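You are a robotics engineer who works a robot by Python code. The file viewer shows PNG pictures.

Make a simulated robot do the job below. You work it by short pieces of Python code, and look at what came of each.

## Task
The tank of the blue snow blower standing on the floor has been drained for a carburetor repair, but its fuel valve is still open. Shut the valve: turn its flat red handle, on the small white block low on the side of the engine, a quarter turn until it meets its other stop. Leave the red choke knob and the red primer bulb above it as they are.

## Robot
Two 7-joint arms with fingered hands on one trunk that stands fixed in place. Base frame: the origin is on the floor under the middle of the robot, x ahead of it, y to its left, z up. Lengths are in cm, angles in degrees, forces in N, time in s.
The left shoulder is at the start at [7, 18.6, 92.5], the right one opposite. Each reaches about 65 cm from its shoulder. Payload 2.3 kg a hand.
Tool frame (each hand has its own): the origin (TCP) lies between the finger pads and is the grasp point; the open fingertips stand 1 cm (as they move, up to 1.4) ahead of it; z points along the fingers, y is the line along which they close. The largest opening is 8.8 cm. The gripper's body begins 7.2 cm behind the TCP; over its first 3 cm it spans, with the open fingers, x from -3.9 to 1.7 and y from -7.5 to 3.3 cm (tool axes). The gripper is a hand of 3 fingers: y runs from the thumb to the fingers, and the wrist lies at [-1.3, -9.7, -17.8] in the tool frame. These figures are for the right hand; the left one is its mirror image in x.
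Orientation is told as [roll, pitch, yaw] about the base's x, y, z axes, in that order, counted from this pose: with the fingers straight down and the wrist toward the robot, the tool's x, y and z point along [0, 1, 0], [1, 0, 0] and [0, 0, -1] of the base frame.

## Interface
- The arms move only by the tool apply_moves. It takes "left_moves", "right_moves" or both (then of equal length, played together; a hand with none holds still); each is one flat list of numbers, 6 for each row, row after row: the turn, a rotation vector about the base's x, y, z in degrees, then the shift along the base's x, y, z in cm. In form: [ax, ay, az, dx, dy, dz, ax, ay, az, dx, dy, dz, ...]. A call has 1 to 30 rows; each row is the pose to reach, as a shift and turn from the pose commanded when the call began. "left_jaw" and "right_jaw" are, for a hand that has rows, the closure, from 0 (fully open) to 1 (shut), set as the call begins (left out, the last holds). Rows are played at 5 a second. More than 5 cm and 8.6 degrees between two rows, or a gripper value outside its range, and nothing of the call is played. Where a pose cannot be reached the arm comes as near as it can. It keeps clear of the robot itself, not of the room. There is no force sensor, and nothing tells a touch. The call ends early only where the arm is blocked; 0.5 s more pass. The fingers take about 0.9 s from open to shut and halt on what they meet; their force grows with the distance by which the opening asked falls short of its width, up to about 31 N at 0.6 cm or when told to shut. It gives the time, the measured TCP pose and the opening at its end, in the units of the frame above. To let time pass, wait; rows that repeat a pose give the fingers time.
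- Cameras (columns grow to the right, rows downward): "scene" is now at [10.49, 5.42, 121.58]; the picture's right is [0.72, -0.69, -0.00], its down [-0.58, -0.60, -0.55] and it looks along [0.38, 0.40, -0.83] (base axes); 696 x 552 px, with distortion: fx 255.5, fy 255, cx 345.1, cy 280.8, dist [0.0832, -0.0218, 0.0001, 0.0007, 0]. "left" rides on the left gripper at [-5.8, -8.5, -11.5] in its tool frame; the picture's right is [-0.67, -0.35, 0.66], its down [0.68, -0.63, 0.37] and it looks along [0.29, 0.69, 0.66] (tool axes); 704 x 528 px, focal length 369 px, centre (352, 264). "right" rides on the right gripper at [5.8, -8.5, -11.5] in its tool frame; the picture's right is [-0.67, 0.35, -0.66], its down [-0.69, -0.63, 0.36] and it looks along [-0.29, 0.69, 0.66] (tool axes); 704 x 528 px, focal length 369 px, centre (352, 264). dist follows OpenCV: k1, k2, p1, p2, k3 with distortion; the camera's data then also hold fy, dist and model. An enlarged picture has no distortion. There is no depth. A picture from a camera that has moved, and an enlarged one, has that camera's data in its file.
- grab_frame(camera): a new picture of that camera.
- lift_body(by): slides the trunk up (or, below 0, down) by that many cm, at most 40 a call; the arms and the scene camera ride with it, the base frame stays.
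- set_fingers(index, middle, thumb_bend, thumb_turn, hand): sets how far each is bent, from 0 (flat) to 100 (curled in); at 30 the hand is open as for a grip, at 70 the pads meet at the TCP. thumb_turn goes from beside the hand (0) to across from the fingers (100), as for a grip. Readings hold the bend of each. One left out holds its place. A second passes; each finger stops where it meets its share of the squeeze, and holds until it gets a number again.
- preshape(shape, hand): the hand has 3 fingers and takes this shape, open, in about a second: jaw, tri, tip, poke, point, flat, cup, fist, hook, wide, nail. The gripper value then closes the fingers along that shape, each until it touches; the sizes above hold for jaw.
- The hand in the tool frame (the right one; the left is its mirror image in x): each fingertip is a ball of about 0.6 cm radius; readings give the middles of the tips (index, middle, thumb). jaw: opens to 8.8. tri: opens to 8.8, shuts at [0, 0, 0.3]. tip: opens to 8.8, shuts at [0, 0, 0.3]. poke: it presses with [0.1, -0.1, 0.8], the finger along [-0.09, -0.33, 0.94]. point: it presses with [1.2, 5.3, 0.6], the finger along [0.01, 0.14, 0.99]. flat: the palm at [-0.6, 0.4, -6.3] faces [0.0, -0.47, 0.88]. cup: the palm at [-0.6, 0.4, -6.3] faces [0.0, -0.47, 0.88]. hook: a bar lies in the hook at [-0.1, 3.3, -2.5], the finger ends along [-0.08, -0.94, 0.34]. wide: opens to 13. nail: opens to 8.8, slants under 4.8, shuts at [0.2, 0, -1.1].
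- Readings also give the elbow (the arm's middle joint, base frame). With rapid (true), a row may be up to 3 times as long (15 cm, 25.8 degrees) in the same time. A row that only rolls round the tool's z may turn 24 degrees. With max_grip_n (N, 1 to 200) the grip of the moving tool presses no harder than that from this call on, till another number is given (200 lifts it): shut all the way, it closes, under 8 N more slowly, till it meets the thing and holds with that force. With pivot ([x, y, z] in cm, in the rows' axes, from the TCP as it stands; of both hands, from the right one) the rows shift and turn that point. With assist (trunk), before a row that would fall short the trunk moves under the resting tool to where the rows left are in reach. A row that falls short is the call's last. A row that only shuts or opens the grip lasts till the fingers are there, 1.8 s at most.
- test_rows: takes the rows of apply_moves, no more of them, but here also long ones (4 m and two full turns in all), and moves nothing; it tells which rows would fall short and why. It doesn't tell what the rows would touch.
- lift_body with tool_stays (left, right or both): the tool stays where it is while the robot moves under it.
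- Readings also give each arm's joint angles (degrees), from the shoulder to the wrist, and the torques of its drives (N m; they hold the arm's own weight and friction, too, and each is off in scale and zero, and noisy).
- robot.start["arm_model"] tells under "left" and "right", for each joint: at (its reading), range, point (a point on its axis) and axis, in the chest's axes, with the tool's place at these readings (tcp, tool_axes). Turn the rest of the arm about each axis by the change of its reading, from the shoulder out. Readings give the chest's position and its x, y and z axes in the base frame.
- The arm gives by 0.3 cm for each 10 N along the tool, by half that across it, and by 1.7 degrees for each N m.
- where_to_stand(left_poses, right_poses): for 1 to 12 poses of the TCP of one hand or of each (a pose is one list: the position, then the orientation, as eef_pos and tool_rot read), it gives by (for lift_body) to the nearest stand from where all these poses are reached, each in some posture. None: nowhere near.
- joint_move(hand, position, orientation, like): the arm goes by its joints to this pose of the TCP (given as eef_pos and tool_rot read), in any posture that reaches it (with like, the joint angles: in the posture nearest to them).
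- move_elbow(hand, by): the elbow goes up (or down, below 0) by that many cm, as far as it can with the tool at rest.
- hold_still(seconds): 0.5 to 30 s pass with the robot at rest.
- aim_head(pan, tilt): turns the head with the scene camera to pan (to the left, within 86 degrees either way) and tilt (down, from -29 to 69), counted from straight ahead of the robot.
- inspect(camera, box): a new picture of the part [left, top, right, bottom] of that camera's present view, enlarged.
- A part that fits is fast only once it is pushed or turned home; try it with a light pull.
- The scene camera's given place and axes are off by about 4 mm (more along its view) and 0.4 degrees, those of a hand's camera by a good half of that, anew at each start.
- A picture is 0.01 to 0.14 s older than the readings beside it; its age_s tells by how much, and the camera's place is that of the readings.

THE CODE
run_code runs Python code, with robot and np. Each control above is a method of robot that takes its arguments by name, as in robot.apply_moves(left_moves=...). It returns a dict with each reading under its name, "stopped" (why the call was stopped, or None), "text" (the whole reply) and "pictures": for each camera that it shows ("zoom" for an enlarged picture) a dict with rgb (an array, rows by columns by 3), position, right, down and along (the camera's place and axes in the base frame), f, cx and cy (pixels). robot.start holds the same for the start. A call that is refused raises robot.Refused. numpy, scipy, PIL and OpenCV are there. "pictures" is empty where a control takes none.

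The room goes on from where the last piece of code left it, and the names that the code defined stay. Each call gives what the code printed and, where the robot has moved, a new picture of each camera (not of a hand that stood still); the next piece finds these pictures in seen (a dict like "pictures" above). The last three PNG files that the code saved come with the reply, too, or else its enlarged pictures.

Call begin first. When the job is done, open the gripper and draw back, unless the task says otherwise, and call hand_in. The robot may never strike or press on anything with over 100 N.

Request:
begin()

```text
The code runs in /workdir/runs/start0.
time: 0.0
left_eef_pos: [30.23, 28.79, 70.67]
left_tool_rot: [-0.1, 0.1, -0.1]
left_width: 8.76
left_shape: jaw
left_bend: [30.0, 30.0, 30.0, 97.0]
left_fingertips: [[-0.47, 4.85, 0.23], [0.88, 4.98, 0.3], [0.0, -5.0, 0.17]]
left_joint angles: [145.5, 14.7, -37.1, 144.6, -46.7, 44.4, 10.8]
left_joint torques: [3.37, -1.56, -0.31, -0.57, 0.05, 0.38, 0.03]
left_elbow: [20.62, 25.87, 109.45]
right_eef_pos: [43.16, -0.08, 69.77]
right_tool_rot: [-0.1, -0.1, 0.0]
right_width: 8.73
right_shape: jaw
right_bend: [30.0, 30.0, 30.0, 97.0]
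right_fingertips: [[0.53, 4.91, 0.2], [-0.92, 4.98, 0.24], [-0.06, -4.97, 0.1]]
right_joint angles: [119.0, -2.3, 43.7, 101.2, 67.9, 47.9, -64.4]
right_joint torques: [5.49, 1.11, 1.77, -1.27, -0.22, 0.13, 0.07]
right_elbow: [27.75, -16.17, 101.81]
trunk travel left (down, up): [-48.3, 35.7]
chest position: [0.5, 0.13, 92.51]
chest axes: [[1.0, -0.0002, -0.0044], [0.0002, 1.0, -0.0019], [0.0044, 0.0019, 1.0]]
head pan, tilt: [46.2, 56.1]
at 0 s; pictures: scene, right, left
```

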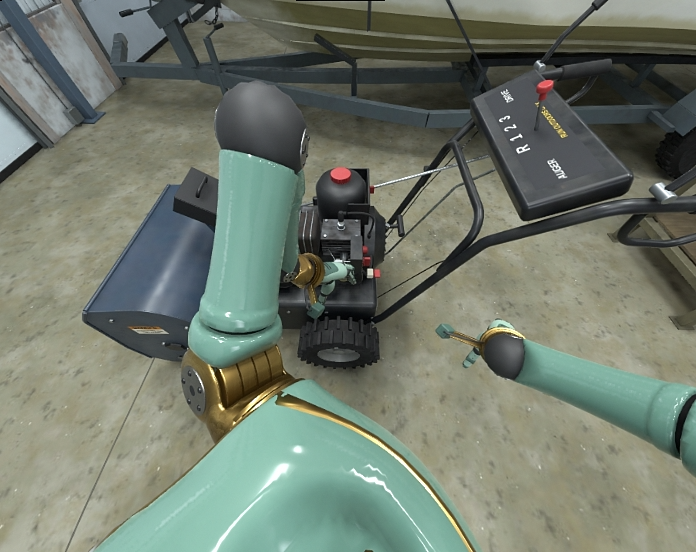

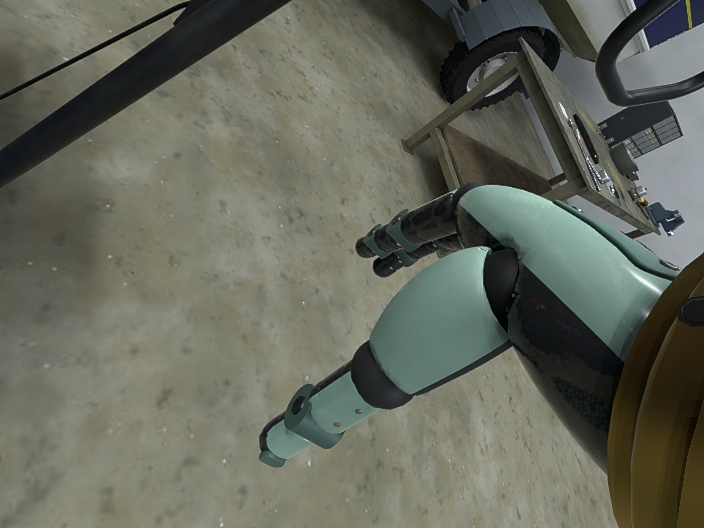

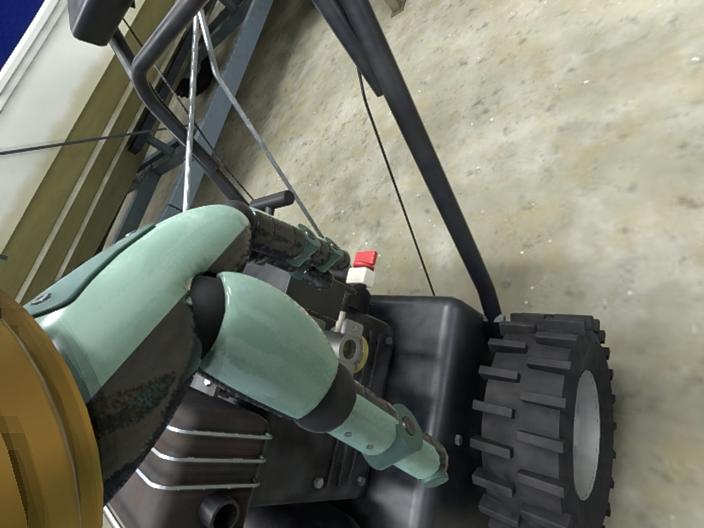

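```python
r=robot.inspect(camera="scene", box=[320,220,420,300])
print(r['text'])
r2=robot.inspect(camera="left", box=[300,220,420,340])
for k,v in robot.start['pictures'].items():
    print(k,{a:b for a,b in v.items() if a!='rgb'})
print(robot.start['arm_model'])
print(robot.start.keys())
```

```text
6.88 times; it has an f, cx and cy of its own
scene {'position': array([ 10.49,   5.42, 121.58]), 'right': array([ 0.7221, -0.6918, -0.0018]), 'down': array([-0.5765, -0.6002, -0.5544]), 'along': array([ 0.3825,  0.4014, -0.8322]), 'f': 255.5, 'cx': 345.1, 'cy': 280.8, 'fy': 255.0, 'dist': array([ 0.0832, -0.0218,  0.0001,  0.0007,  0.    ]), 'model': 'radial', 'age_s': 0.025}
right {'position': array([34.58,  5.71, 81.3 ]), 'right': array([ 0.3478, -0.6695,  0.6564]), 'down': array([-0.6308, -0.6851, -0.3645]), 'along': array([ 0.6937, -0.2872, -0.6606]), 'f': 368.7, 'cx': 352.0, 'cy': 264.0, 'age_s': 0.019}
left {'position': array([21.75, 22.99, 82.09]), 'right': array([-0.3504, -0.6708, -0.6536]), 'down': array([-0.6298,  0.6853, -0.3657]), 'along': array([ 0.6932,  0.2835, -0.6627]), 'f': 368.7, 'cx': 352.0, 'cy': 264.0, 'age_s': 0.025}
{'left': {'at': [145.48, 14.73, -37.09, 144.59, -46.71, 44.38, 10.79], 'range': [[-66.0, 170.0], [-23.0, 147.0], [-147.0, 147.0], [2.0, 144.0], [-164.0, 164.0], [-115.0, 115.0], [-172.0, 172.0]], 'point': [[6.59, 13.04, 0.03], [6.59, 18.41, 0.04], [10.33, 20.15, 5.53], [20.37, 25.54, 17.01], [21.42, 27.87, 10.34], [19.81, 29.78, -3.8], [23.15, 29.78, -8.17]], 'axis': [[0.0, -1.0, -0.0019], [-0.8264, -0.0011, 0.563], [-0.5445, -0.2527, -0.7998], [-0.6126, 0.7711, 0.1734], [0.1118, -0.1327, 0.9848], [-0.1495, -0.982, -0.1153], [-0.6072, -0.0009, 0.7946]], 'slides': [False, False, False, False, False, False, False], 'tcp': [29.62, 28.53, -21.52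], 'tool_axes': [[0.0008, 1.0, 0.0017], [1.0, -0.0008, 0.0068], [0.0068, 0.0017, -1.0]]}, 'right': {'at': [118.96, -2.33, 43.7, 101.17, 67.95, 47.87, -64.35], 'range': [[-66.0, 170.0], [-23.0, 147.0], [-147.0, 147.0], [2.0, 144.0], [-164.0, 164.0], [-115.0, 115.0], [-172.0, 172.0]], 'point': [[6.59, -13.4, -0.02], [6.59, -18.77, -0.04], [12.58, -18.5, 3.31], [27.3, -16.27, 9.64], [30.45, -11.34, 5.55], [32.65, -1.7, -4.87], [36.0, -1.69, -9.23]], 'axis': [[0.0, -1.0, -0.0019], [0.4881, 0.0017, -0.8728], [0.8721, 0.0398, 0.4877], [-0.3629, 0.7212, 0.5901], [0.1531, 0.6708, -0.7257], [-0.7156, -0.4312, -0.5495], [0.6081, 0.0024, -0.7938]], 'slides': [False, False, False, False, False, False, False], 'tcp': [42.48, -0.38, -22.57], 'tool_axes': [[0.0, 1.0, 0.003], [1.0, -0.0001, 0.008], [0.008, 0.003, -1.0]]}}
dict_keys(['stopped', 'text', 'time', 'left_eef_pos', 'left_tool_rot', 'left_width', 'left_shape', 'left_bend', 'left_fingertips', 'left_joint angles', 'left_joint torques', 'left_elbow', 'right_eef_pos', 'right_tool_rot', 'right_width', 'right_shape', 'right_bend', 'right_fingertips', 'right_joint angles', 'right_joint torques', 'right_elbow', 'trunk travel left (down, up)', 'chest position', 'chest axes', 'head pan, tilt', 'pictures', 'arm_model'])
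at 0 s; pictures: 002_zoom.png, 003_zoom.png
```

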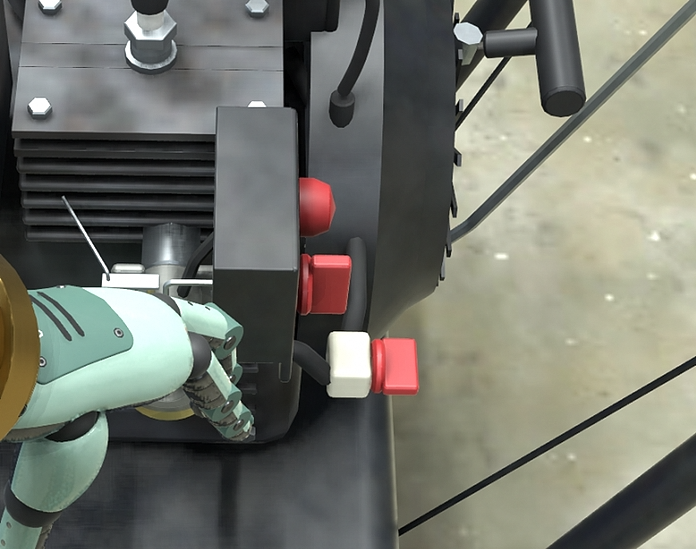

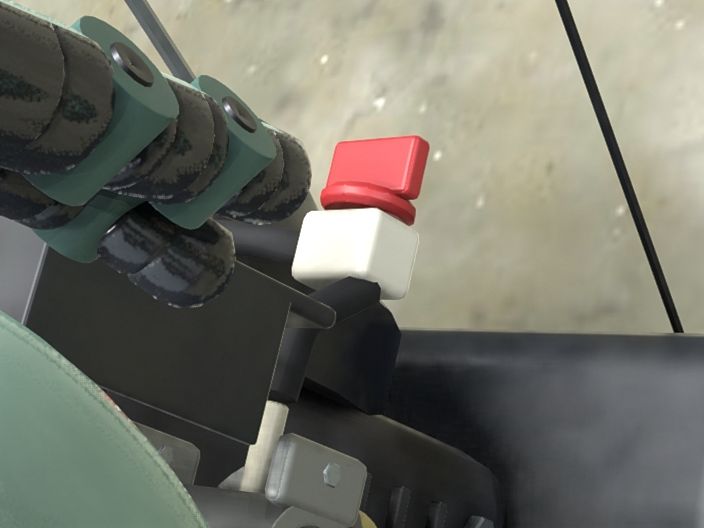

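```python
import cv2
from PIL import Image
from scipy.spatial.transform import Rotation as Rot
np.set_printoptions(precision=2,suppress=True,linewidth=150)
def ray(p,u,v):
    if 'dist' in p and p['dist'] is not None and np.any(p['dist']):
        K=np.array([[p['f'],0,p['cx']],[0,p.get('fy',p['f']),p['cy']],[0,0,1]])
        x,y=cv2.undistortPoints(np.array([[[u,v]]],float),K,np.array(p['dist'],float))[0,0]
    else:
        x=(u-p['cx'])/p['f'];y=(v-p['cy'])/p.get('fy',p['f'])
    d=np.array(p['along'])+x*np.array(p['right'])+y*np.array(p['down'])
    return np.array(p['position'],float),d/np.linalg.norm(d)
def tri(*obs):
    A=np.zeros((3,3));b=np.zeros(3);rs=[]
    for p,u,v in obs:
        o,d=ray(p,u,v);M=np.eye(3)-np.outer(d,d);A+=M;b+=M@o;rs.append((o,M))
    X=np.linalg.solve(A,b)
    return X,[round(float(np.linalg.norm(M@(X-o))),2) for o,M in rs]
def proj(p,X):
    d=np.array(X,float)-p['position']
    x,y,z=d@p['right'],d@p['down'],d@p['along']
    x/=z;y/=z
    if 'dist' in p and p['dist'] is not None and np.any(p['dist']):
        k1,k2,p1,p2,k3=p['dist'];r2=x*x+y*y;s=1+k1*r2+k2*r2*r2+k3*r2**3
        x,y=x*s+2*p1*x*y+p2*(r2+2*x*x),y*s+p1*(r2+2*y*y)+2*p2*x*y
    return np.array([p['cx']+p['f']*x,p['cy']+p.get('fy',p['f'])*y])
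zs=r['pictures']['zoom'];zl=r2['pictures']['zoom']
print({a:b for a,b in zs.items() if a!='rgb'})
print({a:b for a,b in zl.items() if a!='rgb'})
print('handle',tri((zs,400,365),(zl,378,165)))
print('block',tri((zs,349,364),(zl,356,250)))
print(tri((zs,417,393),(zl,425,140)))
print(tri((zs,415,340),(zl,337,143)))
r3=robot.inspect(camera="scene", box=[270,130,530,380])
```

```text
{'position': array([ 10.49,   5.42, 121.58]), 'right': array([ 0.72, -0.69, -0.  ]), 'down': array([-0.58, -0.6 , -0.55]), 'along': array([ 0.38,  0.4 , -0.83]), 'f': 1758.0, 'cx': 178.5, 'cy': 416.9, 'age_s': 0.025}
{'position': array([21.75, 22.99, 82.09]), 'right': array([-0.35, -0.67, -0.65]), 'down': array([-0.63,  0.69, -0.37]), 'along': array([ 0.69,  0.28, -0.66]), 'f': 1622.2, 'cx': 316.8, 'cy': 193.6, 'age_s': 0.025}
handle (array([52.45, 33.87, 51.81]), [0.06, 0.06])
block (array([50.63, 35.6 , 51.94]), [0.09, 0.09])
(array([51.93, 32.32, 51.68]), [0.14, 0.14])
(array([54.02, 34.41, 51.98]), [0.16, 0.16])
at 0 s; pictures: 004_zoom.png
```

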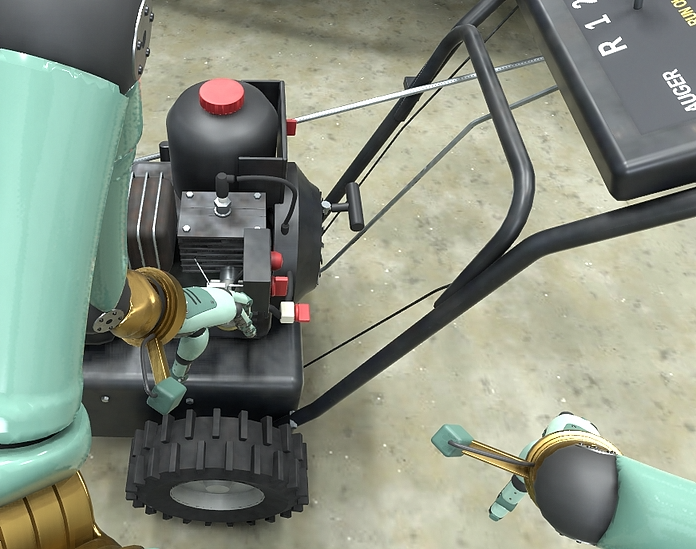

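```python
S0=robot.start['pictures']['scene'];L0=robot.start['pictures']['left'];R0=robot.start['pictures']['right']
z3=r3['pictures']['zoom']
H=np.array([52.45,33.87,51.8])
a=np.array([0.722,-0.692,0]);b=np.array([0.692,0.722,0]);up=np.array([0,0,1.])
def loc(X): 
    d=np.array(X)-H; return np.array([d@a,d@b,d[2]])
def plane(p,u1,u2):
    o,d1=ray(p,*u1);_,d2=ray(p,*u2);n=np.cross(d1,d2);return o,n/np.linalg.norm(n)
def hit(p,u,pl):
    o,d=ray(p,*u);return o+d*((pl[0]-o)@pl[1])/(d@pl[1])
pl=plane(L0,(492,305),(392,90))
for u in [(305,416),(380,360),(450,305),(520,255)]:
    X=hit(z3,u,pl);print('tube',X,loc(X))
pl=plane(L0,(434,295),(362,80))
for u in [(305,366),(380,322),(447,287)]:
    X=hit(z3,u,pl);print('cable',X,loc(X))
X,e=tri((z3,356,226),(L0,289,198));print('starter',X,loc(X),e)
print(loc([7,18.6,92.5]),loc([7,-18.6,92.5]))
print(loc([30.23, 28.79, 70.67]),loc([43.16, -0.08, 69.77]))
Image.fromarray(L0['rgb']).resize((1408,1056),Image.LANCZOS).save('l0.png')
```

```text
tube [52.83 29.69 21.56] [  3.17  -2.75 -30.24]
tube [58.99 22.57 43.95] [12.54 -3.63 -7.85]
tube [61.73 17.7  60.81] [17.89 -5.25  9.01]
tube [65.92 14.29 70.18] [23.27 -4.81 18.38]
cable [62.76 38.19 18.06] [  4.45  10.25 -33.74]
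cable [60.44 25.36 50.11] [11.66 -0.62 -1.69]
cable [65.87 20.21 58.63] [19.14 -0.57  6.83]
starter [67.97 37.63 56.15] [ 8.6  13.45  4.35] [0.07, 0.07]
[-22.25 -42.48  40.7 ] [  3.49 -69.33  40.7 ]
[-12.53 -19.04  18.87] [ 16.79 -30.94  17.97]
at 0 s; pictures: l0.png
```

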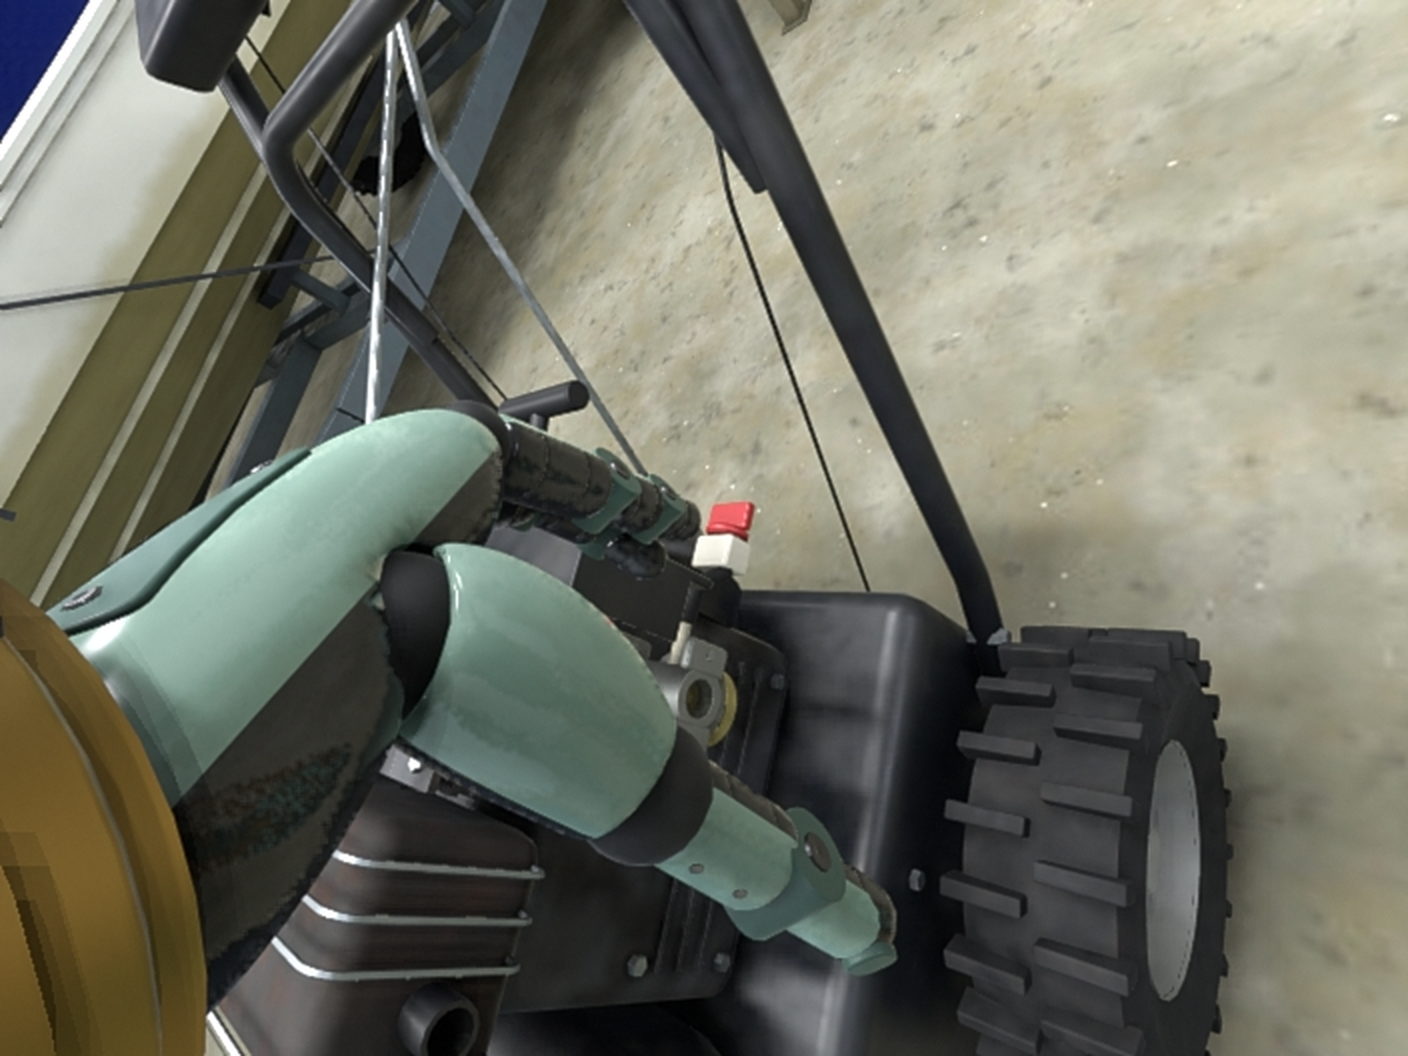

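```python
Rb=np.array([[0,1,0],[1,0,0],[0,0,-1.]]).T
def R_of(rpy): return Rot.from_euler('xyz',rpy,degrees=True).as_matrix()@Rb
def rpy_of(R): return Rot.from_matrix(R@Rb.T).as_euler('xyz',degrees=True)
state=dict(robot.start)
def upd(r):
    global state
    for k,v in r.items():
        if k not in('pictures','text'): state[k]=v
    return r
def pose(h): return np.array(state[h+'_eef_pos'],float),R_of(state[h+'_tool_rot'])
def rows_to(h,P,R,step=3.0,ang=6.0,frm=None):
    p0,R0_=frm if frm is not None else pose(h)
    rv=Rot.from_matrix(R@R0_.T).as_rotvec(degrees=True);d=np.array(P)-p0
    n=int(max(1,np.ceil(np.linalg.norm(d)/step),np.ceil(np.linalg.norm(rv)/ang)))
    return [float(x) for i in range(1,n+1) for x in list(rv*i/n)+list(d*i/n)]
def show(r,h):
    print('stopped',r['stopped'],'t',r['time'])
    for k in ['eef_pos','tool_rot','width','joint angles','joint torques','elbow','bend','fingertips']:
        if h+'_'+k in r: print(' ',k,r[h+'_'+k])
    print('  chest',r.get('chest position'))
for P,rpy in [([47,5,66],[0,0,75]),([47,5,66],[0,0,90]),([45,5,68],[0,0,80])]:
    rows=rows_to('right',P,R_of(rpy))
    t=robot.test_rows(right_moves=rows);print(t['text'])
```

```text
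every row is in reach
right fingertips at the last pose, as now bent (base frame): [[47.6, 9.7, 65.7], [49.0, 9.5, 65.6], [45.5, 0.0, 65.8]]
every row is in reach
right fingertips at the last pose, as now bent (base frame): [[46.3, 9.8, 65.7], [47.7, 9.9, 65.6], [46.8, -0.1, 65.8]]
every row is in reach
right fingertips at the last pose, as now bent (base frame): [[45.2, 9.8, 67.7], [46.6, 9.6, 67.6], [44.0, 0.0, 67.8]]
at 0 s; pictures: scene
```

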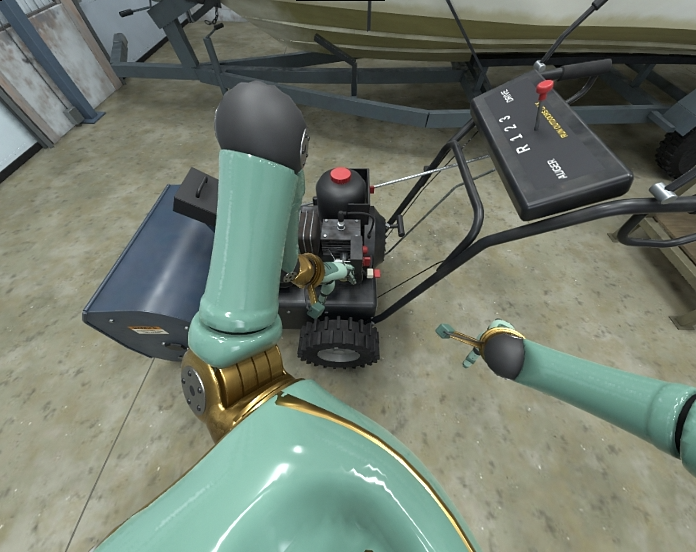

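```python
rows=rows_to('right',[47,3,67],R_of([0,0,90]))
r=upd(robot.apply_moves(right_moves=rows));show(r,'right')
g=robot.grab_frame(camera='right')['pictures']['right']
u=proj(g,H);print(u,g['position'],loc(g['position']))
def zoom(cam,X,w=60):
    g=robot.grab_frame(camera=cam)['pictures'][cam]
    u=proj(g,X);hh=w*0.75
    Wd,Hd=g['rgb'].shape[1],g['rgb'].shape[0]
    x0=min(max(0,u[0]-w),Wd-2*w);y0=min(max(0,u[1]-hh),Hd-2*hh)
    return robot.inspect(camera=cam,box=[int(x0),int(y0),int(x0+2*w),int(y0+2*hh)])['pictures']['zoom']
zr=zoom('right',H+[0,0,3],60)
```

```text
stopped None t 4.0
  eef_pos [47.12, 2.97, 66.82]
  tool_rot [0.3, 0.1, 90.0]
  width 8.74
  joint angles [96.5, -15.7, 2.6, 34.6, 41.8, -58.2, -95.9]
  joint torques [7.07, 0.42, 0.75, -1.73, 0.4, -0.01, 0.05]
  elbow [29.19, -12.53, 92.77]
  bend [30.0, 30.0, 30.0, 97.0]
  fingertips [[0.53, 4.91, 0.2], [-0.92, 4.98, 0.24], [-0.06, -4.97, 0.1]]
  chest [0.4, 0.05, 92.6]
[382.31 207.21] [41.32 -5.51 78.48] [ 19.22 -36.13  26.68]
at 4 s; pictures: scene, right, 012_zoom.png
```

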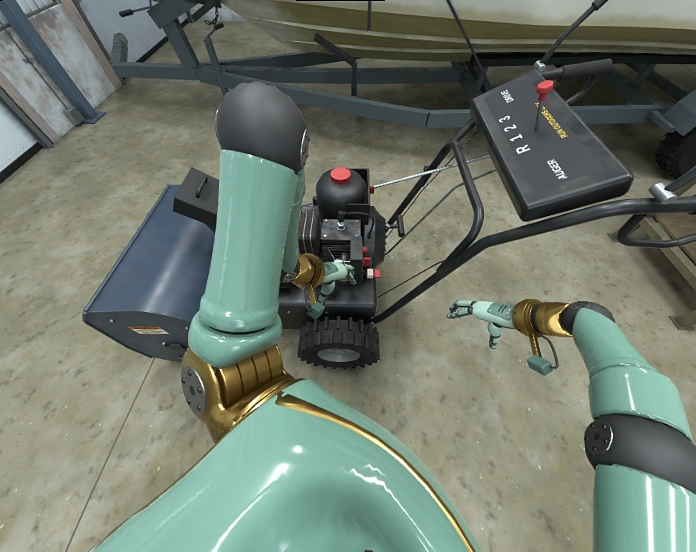

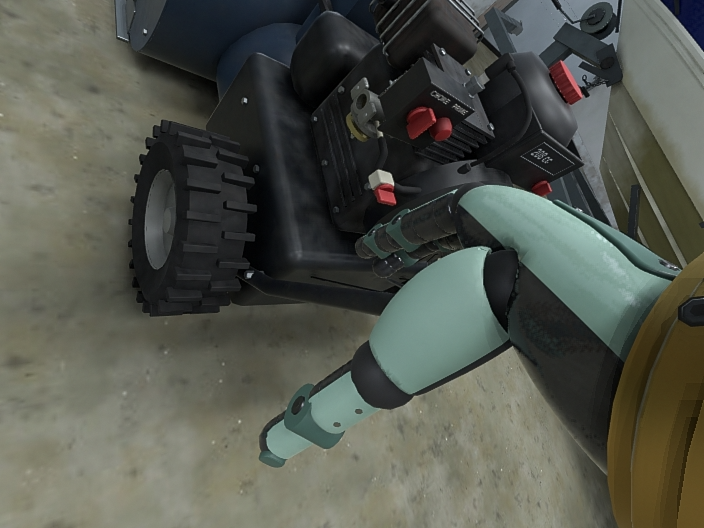

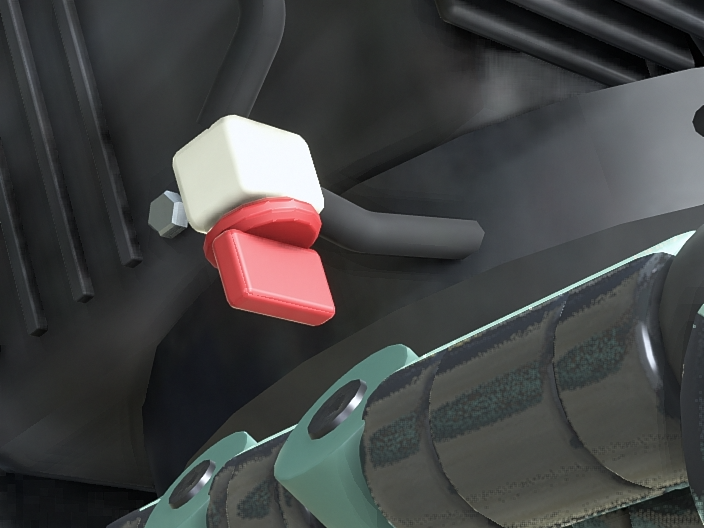

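```python
Xn,e=tri((zs,415,391),(zl,423,140),(zr,243,293));print('near outer top',Xn,e)
Xf,e=tri((zs,413,340),(zl,338,144),(zr,332,310));print('far outer top',Xf,e)
print(tri((zs,415,391),(zr,243,293)),tri((zs,413,340),(zr,332,310)))
print(tri((zl,423,140),(zr,243,293)),tri((zl,338,144),(zr,332,310)))
Xi,e=tri((zs,388,391),(zl,406,195),(zr,227,232));print('near inner top',Xi,e)
print(Xf-Xn,Xn-Xi)
zr2=zoom('right',H+[0,0,7],100)
zs2=zoom('scene',H,58)
```

```text
near outer top [50.88 31.95 53.29] [0.25, 0.32, 0.31]
far outer top [52.89 33.94 53.43] [0.26, 0.31, 0.25]
(array([50.8 , 31.56, 53.78]), [0.14, 0.14]) (array([52.78, 33.52, 53.92]), [0.08, 0.08])
(array([50.92, 32.18, 53.2 ]), [0.28, 0.28]) (array([52.92, 34.18, 53.33]), [0.23, 0.23])
near inner top [49.89 32.97 53.33] [0.41, 0.4, 0.29]
[2.01 1.99 0.15] [ 0.99 -1.02 -0.04]
at 4 s; pictures: 015_zoom.png, 017_zoom.png
```

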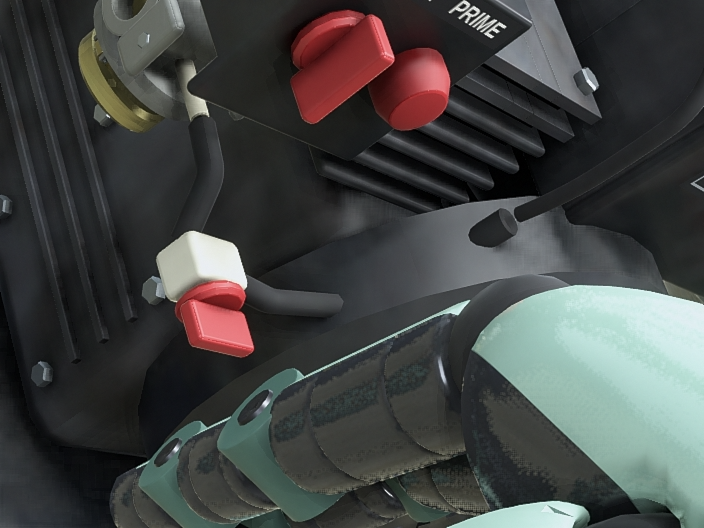

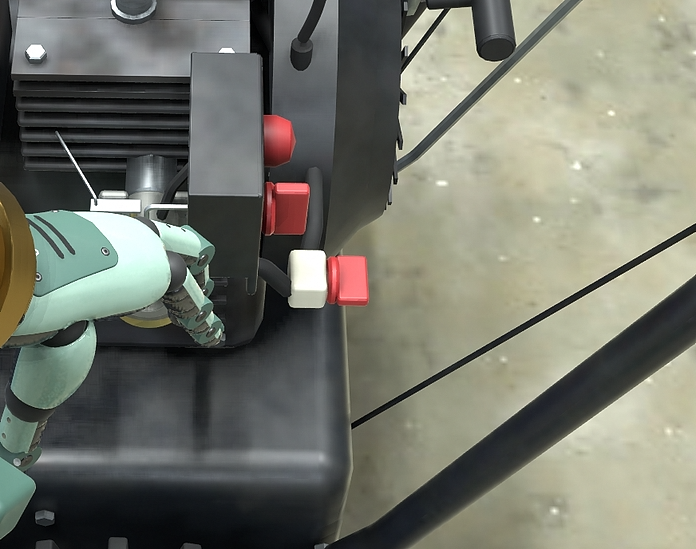

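```python
H=np.array([51.35,33.45,53.0]); a=np.array([0.712,-0.702,0]);a/=np.linalg.norm(a);b=np.cross(up,a)
for nm,o in [('choke top outer',[(zs,348,258),(zr2,388,50)]),('choke bottom outer',[(zs,345,312),(zr2,312,118)]),('primer tip',[(zs,332,205),(zr2,416,110)]),('panel bottom near',[(zs,293,362),(zr2,190,88)])]:
    X,e=tri(*o);print(nm,X,loc(X),e)
def Rap(al,ph):
    al,ph=np.radians([al,ph])
    z=(b*np.cos(al)-up*np.sin(al))*np.sin(ph)-a*np.cos(ph);y=up*np.cos(al)+b*np.sin(al)
    return np.array([np.cross(y,z),y,z]).T
sh=np.array([7,18.6])
for ph in (60,65,70,75,80):
    out=[]
    for al in (0,20,40,60,80,90,100,110):
        R=Rap(al,ph);W=H+R@[1.3,-9.7,-17.8]
        out.append(f"{al}:{np.linalg.norm(W[:2]-sh):.1f}/z{W[2]:.0f}")
    print(ph,out)
for ph in (65,70,75,80):
  for als in [(20,40,60,80,90),(30,50,70,90,100)]:
    ps=[list(map(float,H))+list(map(float,rpy_of(Rap(al,ph)))) for al in als]
    print(ph,als,robot.where_to_stand(left_poses=ps)['text'])
```

```text
choke top outer [47.59 34.05 63.99] [-3.1  -2.22 10.99] [0.02, 0.02]
choke bottom outer [47.57 33.72 60.86] [-2.89 -2.46  7.86] [0.18, 0.18]
primer tip [50.28 37.39 62.32] [-3.53  2.06  9.32] [0.07, 0.07]
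panel bottom near [44.87 34.39 58.32] [-5.27 -3.88  5.32] [0.32, 0.32]
60 ['0:38.7/z43', '20:37.1/z49', '40:37.1/z56', '60:38.4/z62', '80:41.2/z67', '90:43.1/z69', '100:45.4/z71', '110:47.8/z71']
65 ['0:37.2/z43', '20:35.7/z50', '40:35.7/z56', '60:37.1/z63', '80:40.2/z68', '90:42.2/z70', '100:44.6/z71', '110:47.2/z72']
70 ['0:35.8/z43', '20:34.2/z50', '40:34.3/z57', '60:35.9/z63', '80:39.1/z68', '90:41.3/z70', '100:43.7/z72', '110:46.4/z72']
75 ['0:34.4/z43', '20:32.9/z50', '40:33.0/z57', '60:34.7/z63', '80:38.1/z69', '90:40.3/z71', '100:42.9/z72', '110:45.7/z73']
80 ['0:33.2/z43', '20:31.6/z50', '40:31.7/z57', '60:33.5/z64', '80:37.1/z69', '90:39.4/z71', '100:42.1/z72', '110:45.0/z73']
65 (20, 40, 60, 80, 90) by: None
65 (30, 50, 70, 90, 100) by: None
70 (20, 40, 60, 80, 90) by: -30.0
70 (30, 50, 70, 90, 100) by: None
75 (20, 40, 60, 80, 90) by: -30.0
75 (30, 50, 70, 90, 100) by: None
80 (20, 40, 60, 80, 90) by: -30.0
80 (30, 50, 70, 90, 100) by: None
at 4 s; pictures: scene
```

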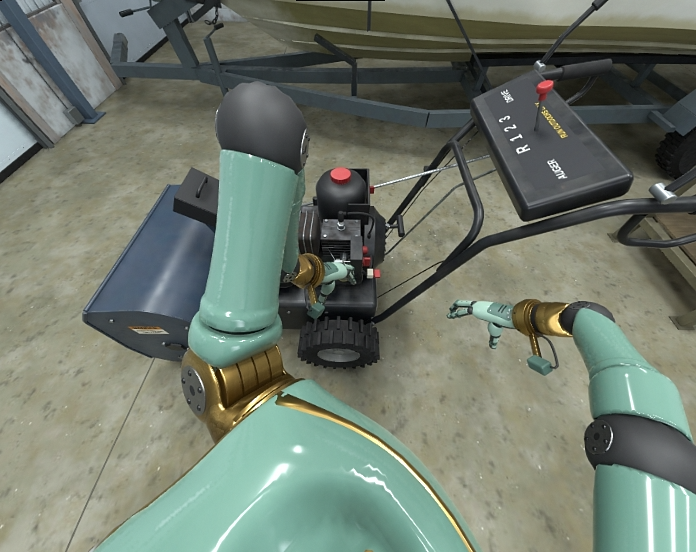

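```python
from scipy.optimize import least_squares
AM=robot.start['arm_model']
def fk(h,q,chest):
    m=AM[h];R=np.eye(3);t=np.zeros(3);pts=[]
    for i in range(7):
        ax=np.array(m['axis'][i]);ax=ax/np.linalg.norm(ax);p=np.array(m['point'][i])
        pts.append(R@p+t+chest)
        Ri=Rot.from_rotvec(ax*np.radians(q[i]-m['at'][i])).as_matrix()
        t=R@(p-Ri@p)+t;R=R@Ri
    return R@np.array(m['tcp'])+t+chest,R@np.array(m['tool_axes']).T,pts
def ik(h,P,R,chest,q0,w=0.002):
    lo,hi=np.array(AM[h]['range']).T
    q0=np.clip(q0,lo+1e-3,hi-1e-3)
    def f(q):
        p,Rq,_=fk(h,q,chest)
        return np.r_[p-P,Rot.from_matrix(Rq@R.T).as_rotvec()*20,w*(q-q0)]
    s=least_squares(f,q0,bounds=(lo,hi));return s.x,np.linalg.norm(s.fun[:6])
print(fk('right',state['right_joint angles'],np.array(state['chest position']))[0],state['right_eef_pos'])
for cz in (70,62.5):
  for ph in (70,):
    q=np.array([60,30,-30,70,0,0,0.])
    for al in (0,20,40,60,80,90,95,100,105):
        q,e=ik('left',H,Rap(al,ph),np.array([0.4,0.1,cz]),q)
        pts=fk('left',q,np.array([0.4,0.1,cz]))[2]
        print(cz,ph,al,q.round(0),round(e,2),'elbow',loc(pts[3]),'wrist',loc(pts[5]))
for ph in (70,80):
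  for al in (90,95,100):
    print(ph,al,robot.where_to_stand(left_poses=[list(map(float,H))+list(map(float,rpy_of(Rap(al,ph))))])['text'])
```

```text
[46.82  2.78 67.19] [47.12, 2.97, 66.82]
70 70 0 [ 59.  -0.   4.  12.  43. 100. -43.] 0.32 elbow [ -7.72 -29.08   3.32] wrist [  4.62 -17.38  -9.42]
70 70 20 [ 89.   4.  13.  64.  48. 103. -36.] 0.0 elbow [ -5.5  -25.1   14.39] wrist [  4.89 -19.42  -3.25]
70 70 40 [104.  10.  19.  79.  52.  91. -45.] 0.0 elbow [ -7.3  -23.71  20.44] wrist [  4.89 -19.36   3.59]
70 70 60 [113.  18.  26.  80.  61.  77. -65.] 0.0 elbow [-10.26 -22.66  23.77] wrist [  4.89 -16.97  10.  ]
70 70 80 [113.  24.  35.  67.  77.  71. -95.] 0.0 elbow [-12.25 -21.66  23.79] wrist [  4.89 -12.52  15.2 ]
70 70 90 [ 109.   24.   41.   54.   87.   72. -112.] 0.0 elbow [-11.95 -21.43  22.6 ] wrist [ 4.89 -9.69 17.14]
70 70 95 [ 106.   23.   44.   44.   92.   74. -122.] 0.0 elbow [-11.21 -21.53  21.58] wrist [ 4.89 -8.16 17.92]
70 70 100 [ 101.   19.   48.   28.   97.   78. -135.] 0.0 elbow [ -9.56 -22.09  19.83] wrist [ 4.89 -6.57 18.56]
70 70 105 [  96.   15.   50.   12.  101.   81. -146.] 0.64 elbow [ -7.88 -23.    18.07] wrist [ 4.37 -5.67 19.01]
62.5 70 0 [ 89.  -6. -10.  58.  62. 106. -27.] 0.0 elbow [ -3.4  -27.32   7.01] wrist [  4.89 -17.14  -9.69]
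62.5 70 20 [108.  -6.  -1.  80.  63.  93. -31.] 0.0 elbow [ -3.6  -27.69  14.39] wrist [  4.89 -19.43  -3.25]
62.5 70 40 [122.  -0.   5.  88.  67.  78. -46.] 0.0 elbow [ -6.23 -27.53  19.75] wrist [  4.89 -19.36   3.59]
62.5 70 60 [129.   9.  13.  83.  77.  67. -71.] 0.0 elbow [ -9.8  -26.27  22.21] wrist [  4.89 -16.97  10.  ]
62.5 70 80 [ 127.   18.   23.   65.   94.   69. -105.] 0.0 elbow [-11.91 -24.13  21.06] wrist [  4.89 -12.52  15.2 ]
62.5 70 90 [ 121.   19.   29.   49.  103.   74. -123.] 0.0 elbow [-11.29 -23.32  19.11] wrist [ 4.89 -9.69 17.14]
62.5 70 95 [ 115.   17.   33.   35.  107.   79. -134.] 0.0 elbow [-10.14 -23.16  17.41] wrist [ 4.89 -8.16 17.92]
62.5 70 100 [ 106.   12.   36.   12.  111.   85. -148.] 0.32 elbow [ -7.75 -23.66  14.22] wrist [ 4.63 -6.93 18.49]
62.5 70 105 [ 107.   13.   36.   12.  114.   86. -151.] 1.31 elbow [ -8.13 -23.41  14.34] wrist [ 3.86 -6.45 18.78]
70 90 by: -20.0
70 95 by: None
70 100 by: None
80 90 by: -20.0
80 95 by: -20.0
80 100 by: None
at 4 s; pictures: scene
```

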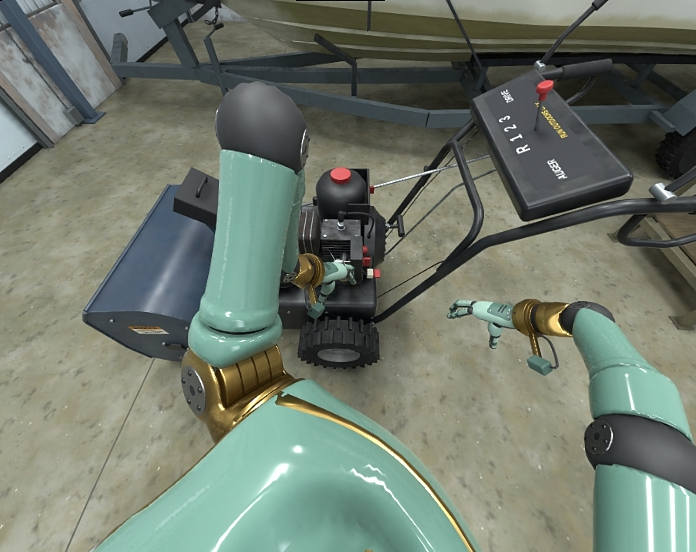

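```python
def W(l): return H+a*l[0]+b*l[1]+up*l[2]
rows=rows_to('right',[42,-14,70],R_of([0,0,80]))
t=robot.test_rows(right_moves=rows);print(t['text'])
if 'every row is in reach' in t['text']:
    r=upd(robot.apply_moves(right_moves=rows));show(r,'right')
rows=rows_to('left',W([-2,-13,22]),Rap(55,70))
print(len(rows)//6,robot.test_rows(left_moves=rows)['text'])
```

```text
every row is in reach
right fingertips at the last pose, as now bent (base frame): [[42.1, -9.2, 69.9], [43.5, -9.3, 69.8], [40.8, -19.0, 70.0]]
stopped None t 5.8
  eef_pos [41.87, -14.15, 69.97]
  tool_rot [0.0, -0.2, 80.2]
  width 8.74
  joint angles [124.7, 13.2, 1.4, 88.0, 42.9, -44.9, -123.9]
  joint torques [5.93, -0.58, 0.65, -1.42, 0.14, -0.32, 0.07]
  elbow [26.8, -23.78, 103.5]
  bend [30.0, 30.0, 30.0, 97.0]
  fingertips [[0.53, 4.91, 0.2], [-0.92, 4.98, 0.24], [-0.06, -4.97, 0.1]]
  chest [0.39, 0.09, 92.58]
11 left hand would fall short: row 1, 2, 3, 4, 5, 6, 7, 8, 9, 10, 11 (row 1: joint 4 at its end (1 is at the shoulder); short by 0.9 cm and 5.0 degrees; another posture of the arm reaches the last pose; with assist the robot looks for a place from which the rows are in reach)
left fingertips at the last pose, as now bent (base frame): [[43.9, 28.4, 77.6], [42.8, 29.2, 78.0], [37.8, 22.8, 72.1]]
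at 6 s; pictures: scene, right
```

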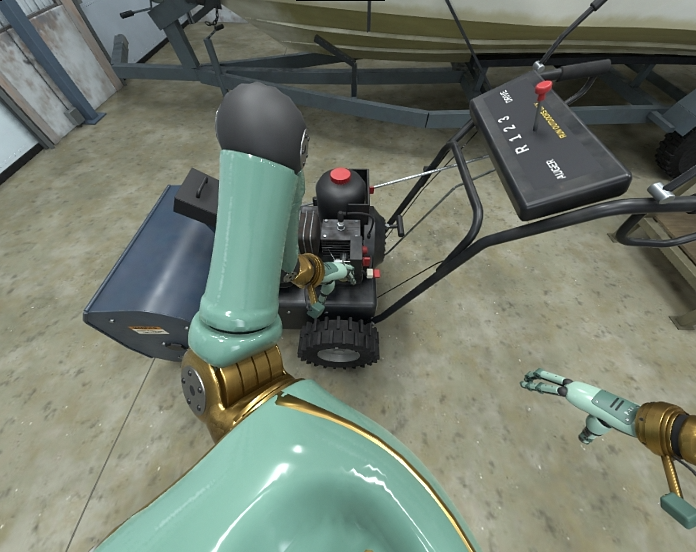

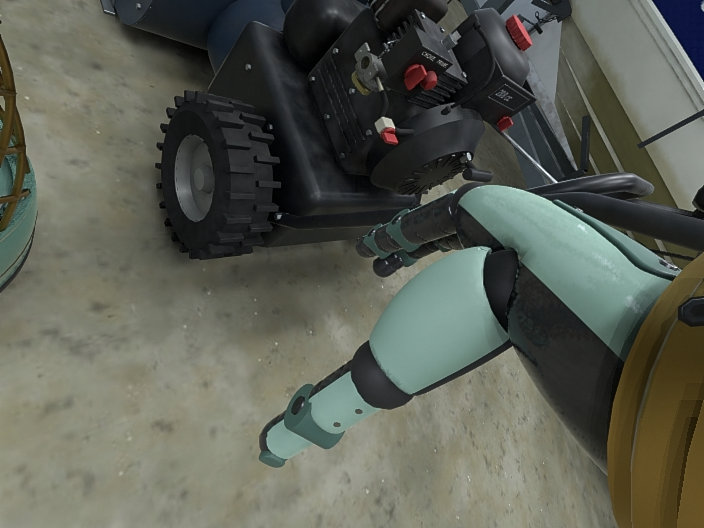

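```python
def path_rows(h,wps,step=3.0,ang=6.0):
    p0,R0_=pose(h);rows=[];pp,Rp=p0,R0_
    for P,R in wps:
        P=np.array(P,float);rv=Rot.from_matrix(R@Rp.T).as_rotvec(degrees=True);d=P-pp
        n=int(max(1,np.ceil(np.linalg.norm(d)/step),np.ceil(np.linalg.norm(rv)/ang)))
        for i in range(1,n+1):
            Ri=Rot.from_rotvec(rv*i/n,degrees=True).as_matrix()@Rp
            rows+=list(Rot.from_matrix(Ri@R0_.T).as_rotvec(degrees=True))+list(pp+d*i/n-p0)
        pp,Rp=P,R
    return [float(x) for x in rows]
Rl=pose('left')[1]
for wps in ([(W([-3,-14,17]),Rl),(W([1,-9,15]),Rap(70,70))],[(W([-3,-14,17]),Rl),(W([1,-11,13]),Rap(80,70))]):
    rows=path_rows('left',wps)
    print(len(rows)//6,robot.test_rows(left_moves=rows)['text'])
```

```text
14 every row is in reach
left fingertips at the last pose, as now bent (base frame): [[49.2, 29.5, 69.4], [48.2, 30.4, 69.8], [42.3, 23.1, 66.3]]
13 every row is in reach
left fingertips at the last pose, as now bent (base frame): [[47.9, 28.1, 66.6], [46.9, 29.1, 67.0], [40.7, 21.5, 65.1]]
at 6 s; pictures: scene
```

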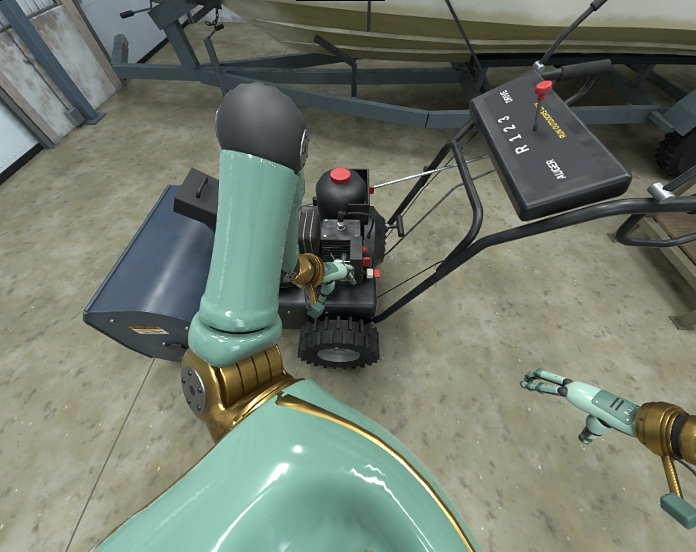

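```python
rows=path_rows('left',[(W([-3,-14,17]),Rl),(W([1,-11,13]),Rap(80,70))])
r=upd(robot.apply_moves(left_moves=rows));show(r,'left')
if r['stopped'] is None:
    r=upd(robot.lift_body(by=-14,tool_stays='left'));show(r,'left');show(r,'right')
```

```text
stopped None t 10.3
  eef_pos [44.2, 24.94, 65.98]
  tool_rot [20.3, -10.1, 45.2]
  width 8.76
  joint angles [114.8, -8.0, 6.5, 91.8, 94.0, 51.4, -55.3]
  joint torques [6.5, -0.08, -0.29, -1.11, -0.21, 0.33, 0.06]
  elbow [28.78, 15.01, 99.91]
  bend [30.0, 30.0, 30.0, 97.0]
  fingertips [[-0.47, 4.85, 0.23], [0.88, 4.98, 0.3], [0.0, -5.0, 0.17]]
  chest [0.61, -0.11, 92.47]
stopped None t 12.9
  eef_pos [44.39, 24.97, 66.15]
  tool_rot [20.3, -10.1, 45.5]
  width 8.76
  joint angles [140.9, -1.2, 13.8, 98.3, 105.9, 60.5, -78.3]
  joint torques [5.0, -0.14, -0.05, -2.02, -0.35, 0.19, 0.07]
  elbow [23.17, 17.94, 95.46]
  bend [30.0, 30.0, 30.0, 97.0]
  fingertips [[-0.47, 4.85, 0.23], [0.88, 4.98, 0.3], [0.0, -5.0, 0.17]]
  chest [0.52, -0.03, 78.85]
stopped None t 12.9
  eef_pos [41.83, -14.2, 55.96]
  tool_rot [0.0, -0.2, 80.2]
  width 8.74
  joint angles [124.5, 12.6, 0.9, 87.9, 43.9, -45.1, -124.5]
  joint torques [5.39, -0.63, 0.99, -1.56, 0.28, -0.15, 0.04]
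  elbow [26.66, -23.63, 89.7]
  bend [30.0, 30.0, 30.0, 97.0]
  fingertips [[0.53, 4.91, 0.2], [-0.92, 4.98, 0.24], [-0.06, -4.97, 0.1]]
  chest [0.52, -0.03, 78.85]
at 13 s; pictures: scene, right, left
```

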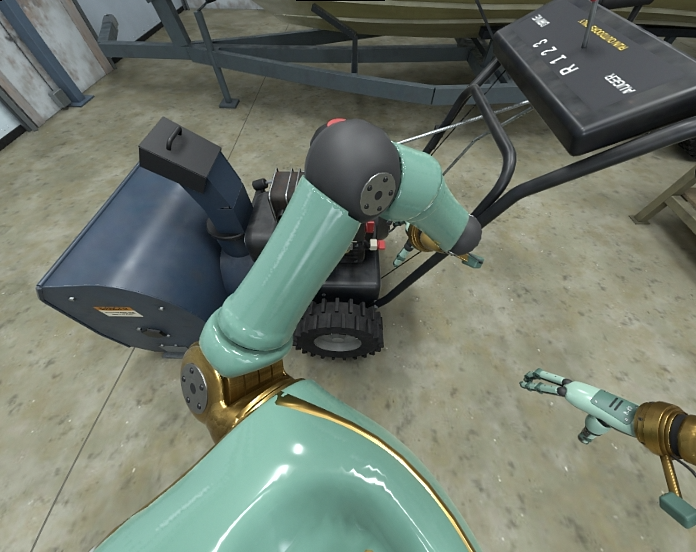

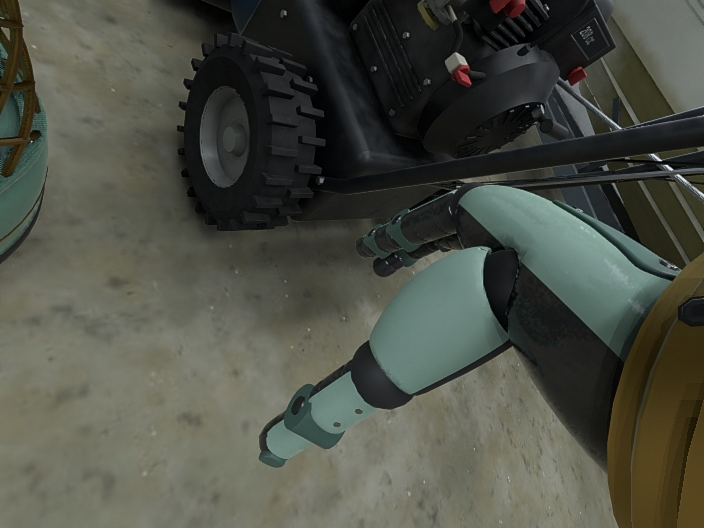

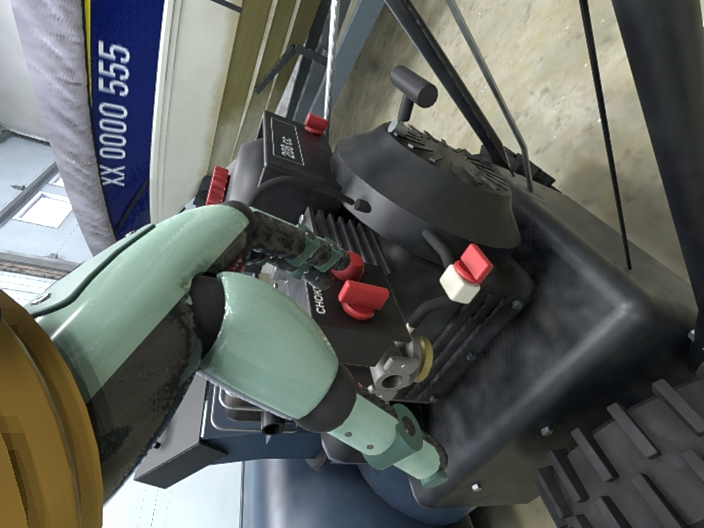

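```python
A1=zoom('left',H,58)
Aref=zoom('left',W([-3,0,8]),90)
B1=zoom('right',H,58)
rows=path_rows('left',[(W([1.5,-9,4]),Rap(50,70))])
t=robot.test_rows(left_moves=rows);print(t['text'])
```

```text
every row is in reach
left fingertips at the last pose, as now bent (base frame): [[49.0, 28.5, 59.8], [47.9, 29.3, 60.1], [43.3, 23.3, 53.6]]
at 13 s; pictures: scene, 045_zoom.png, 047_zoom.png, 049_zoom.png
```

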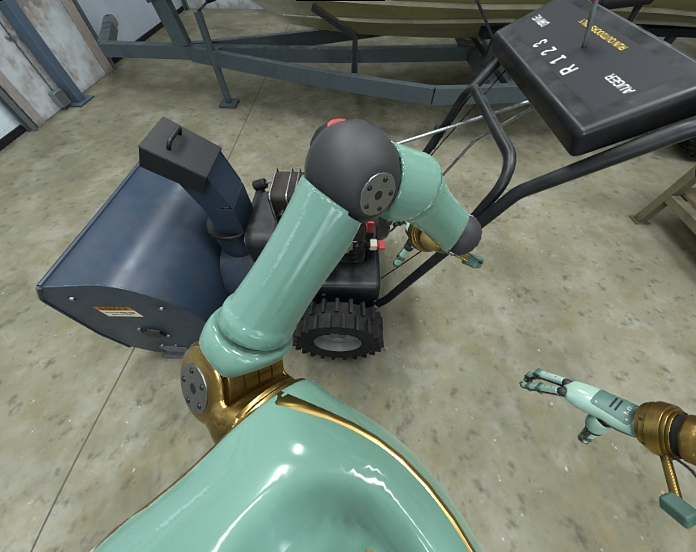

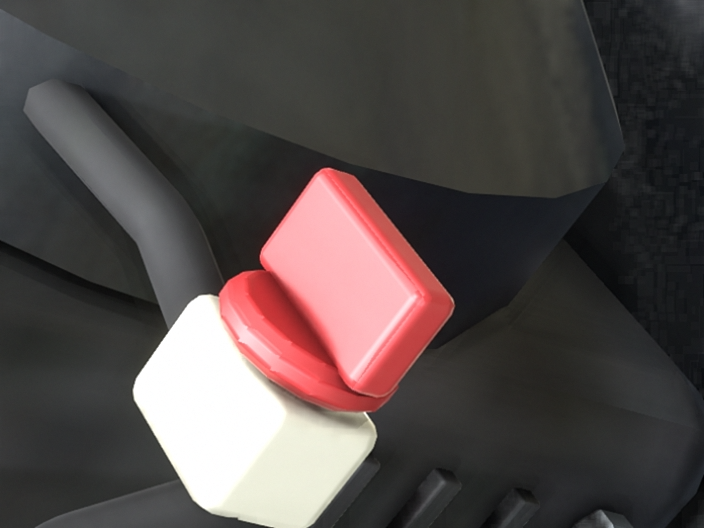

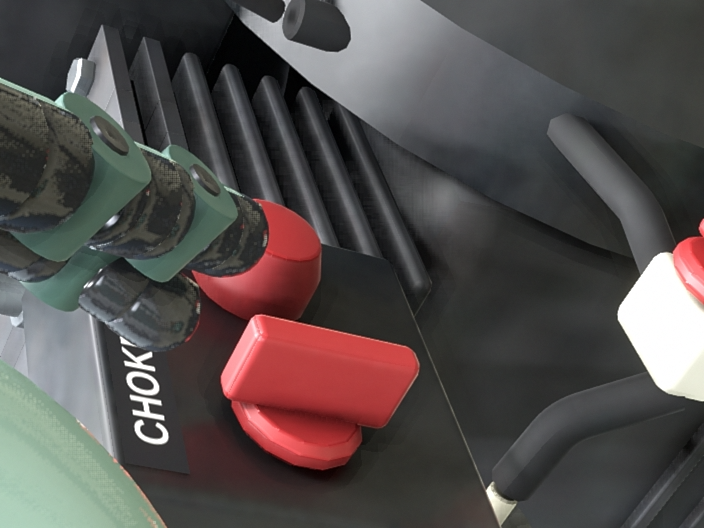

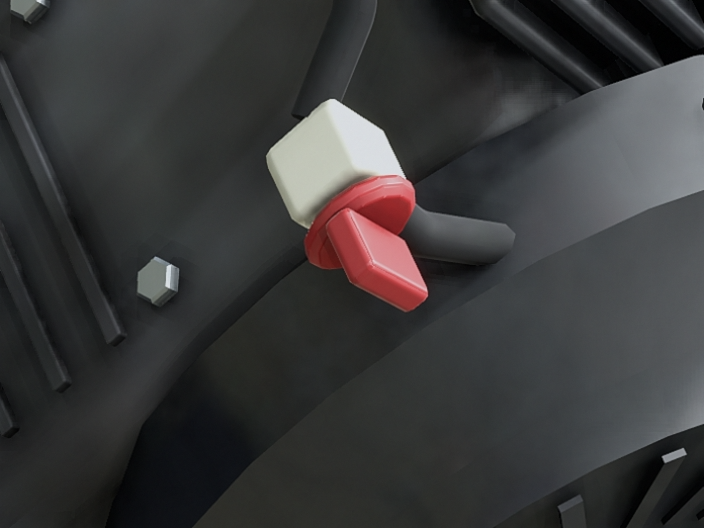

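```python
r=upd(robot.apply_moves(left_moves=rows));show(r,'left')
if r['stopped'] is None:
    r=upd(robot.lift_body(by=-10,tool_stays='left'));show(r,'left')
    r=upd(robot.preshape(shape='tip',hand='left'));show(r,'left')
    # tilt the right camera up to keep the valve in view
    Pr,Rr=pose('right')
    for ang in (25,):
        Rn=Rot.from_rotvec(np.array([0.9,-0.43,0])*ang,degrees=True).as_matrix()@Rr
        rr=rows_to('right',[42,-8,48],Rn);t=robot.test_rows(right_moves=rr);print(t['text'])
    A2=zoom('left',H,70)
```

```text
stopped None t 14.4
  eef_pos [45.76, 26.02, 57.04]
  tool_rot [20.2, -40.0, 45.4]
  width 8.78
  joint angles [109.4, -13.5, 8.7, 93.1, 79.6, 79.8, -31.7]
  joint torques [6.31, 0.76, -0.59, -1.07, -0.19, 0.5, -0.02]
  elbow [28.65, 13.0, 83.64]
  bend [30.0, 30.0, 30.0, 97.0]
  fingertips [[-0.47, 4.85, 0.23], [0.88, 4.98, 0.3], [0.0, -5.0, 0.17]]
  chest [0.51, 0.03, 78.48]
stopped None t 16.5
  eef_pos [45.73, 26.02, 57.07]
  tool_rot [20.0, -39.8, 45.5]
  width 8.78
  joint angles [131.6, -10.7, 13.5, 104.1, 83.2, 77.9, -42.6]
  joint torques [5.12, 0.34, -0.41, -1.79, -0.26, 0.59, 0.07]
  elbow [25.33, 14.05, 81.91]
  bend [30.0, 30.0, 30.0, 97.0]
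  fingertips [[-0.47, 4.85, 0.23], [0.88, 4.98, 0.3], [0.0, -5.0, 0.17]]
  chest [0.34, -0.11, 68.83]
stopped None t 17.4
  eef_pos [45.73, 26.02, 57.03]
  tool_rot [20.0, -39.8, 45.5]
  width 8.8
  joint angles [131.5, -10.7, 13.5, 104.1, 83.2, 77.9, -42.6]
  joint torques [5.47, 0.71, -0.43, -1.43, -0.23, 0.52, 0.05]
  elbow [25.32, 13.86, 81.96]
  bend [31.0, 92.0, 30.0, 97.0]
  fingertips [[0.05, 4.93, 0.17], [0.7, -0.28, -3.83], [0.0, -5.0, 0.17]]
  chest [0.34, -0.11, 68.82]
every row is in reach
right fingertips at the last pose, as now bent (base frame): [[42.1, -3.4, 49.8], [43.5, -3.5, 49.9], [41.2, -12.5, 45.9]]
at 17 s; pictures: scene, right, left, 057_zoom.png
```

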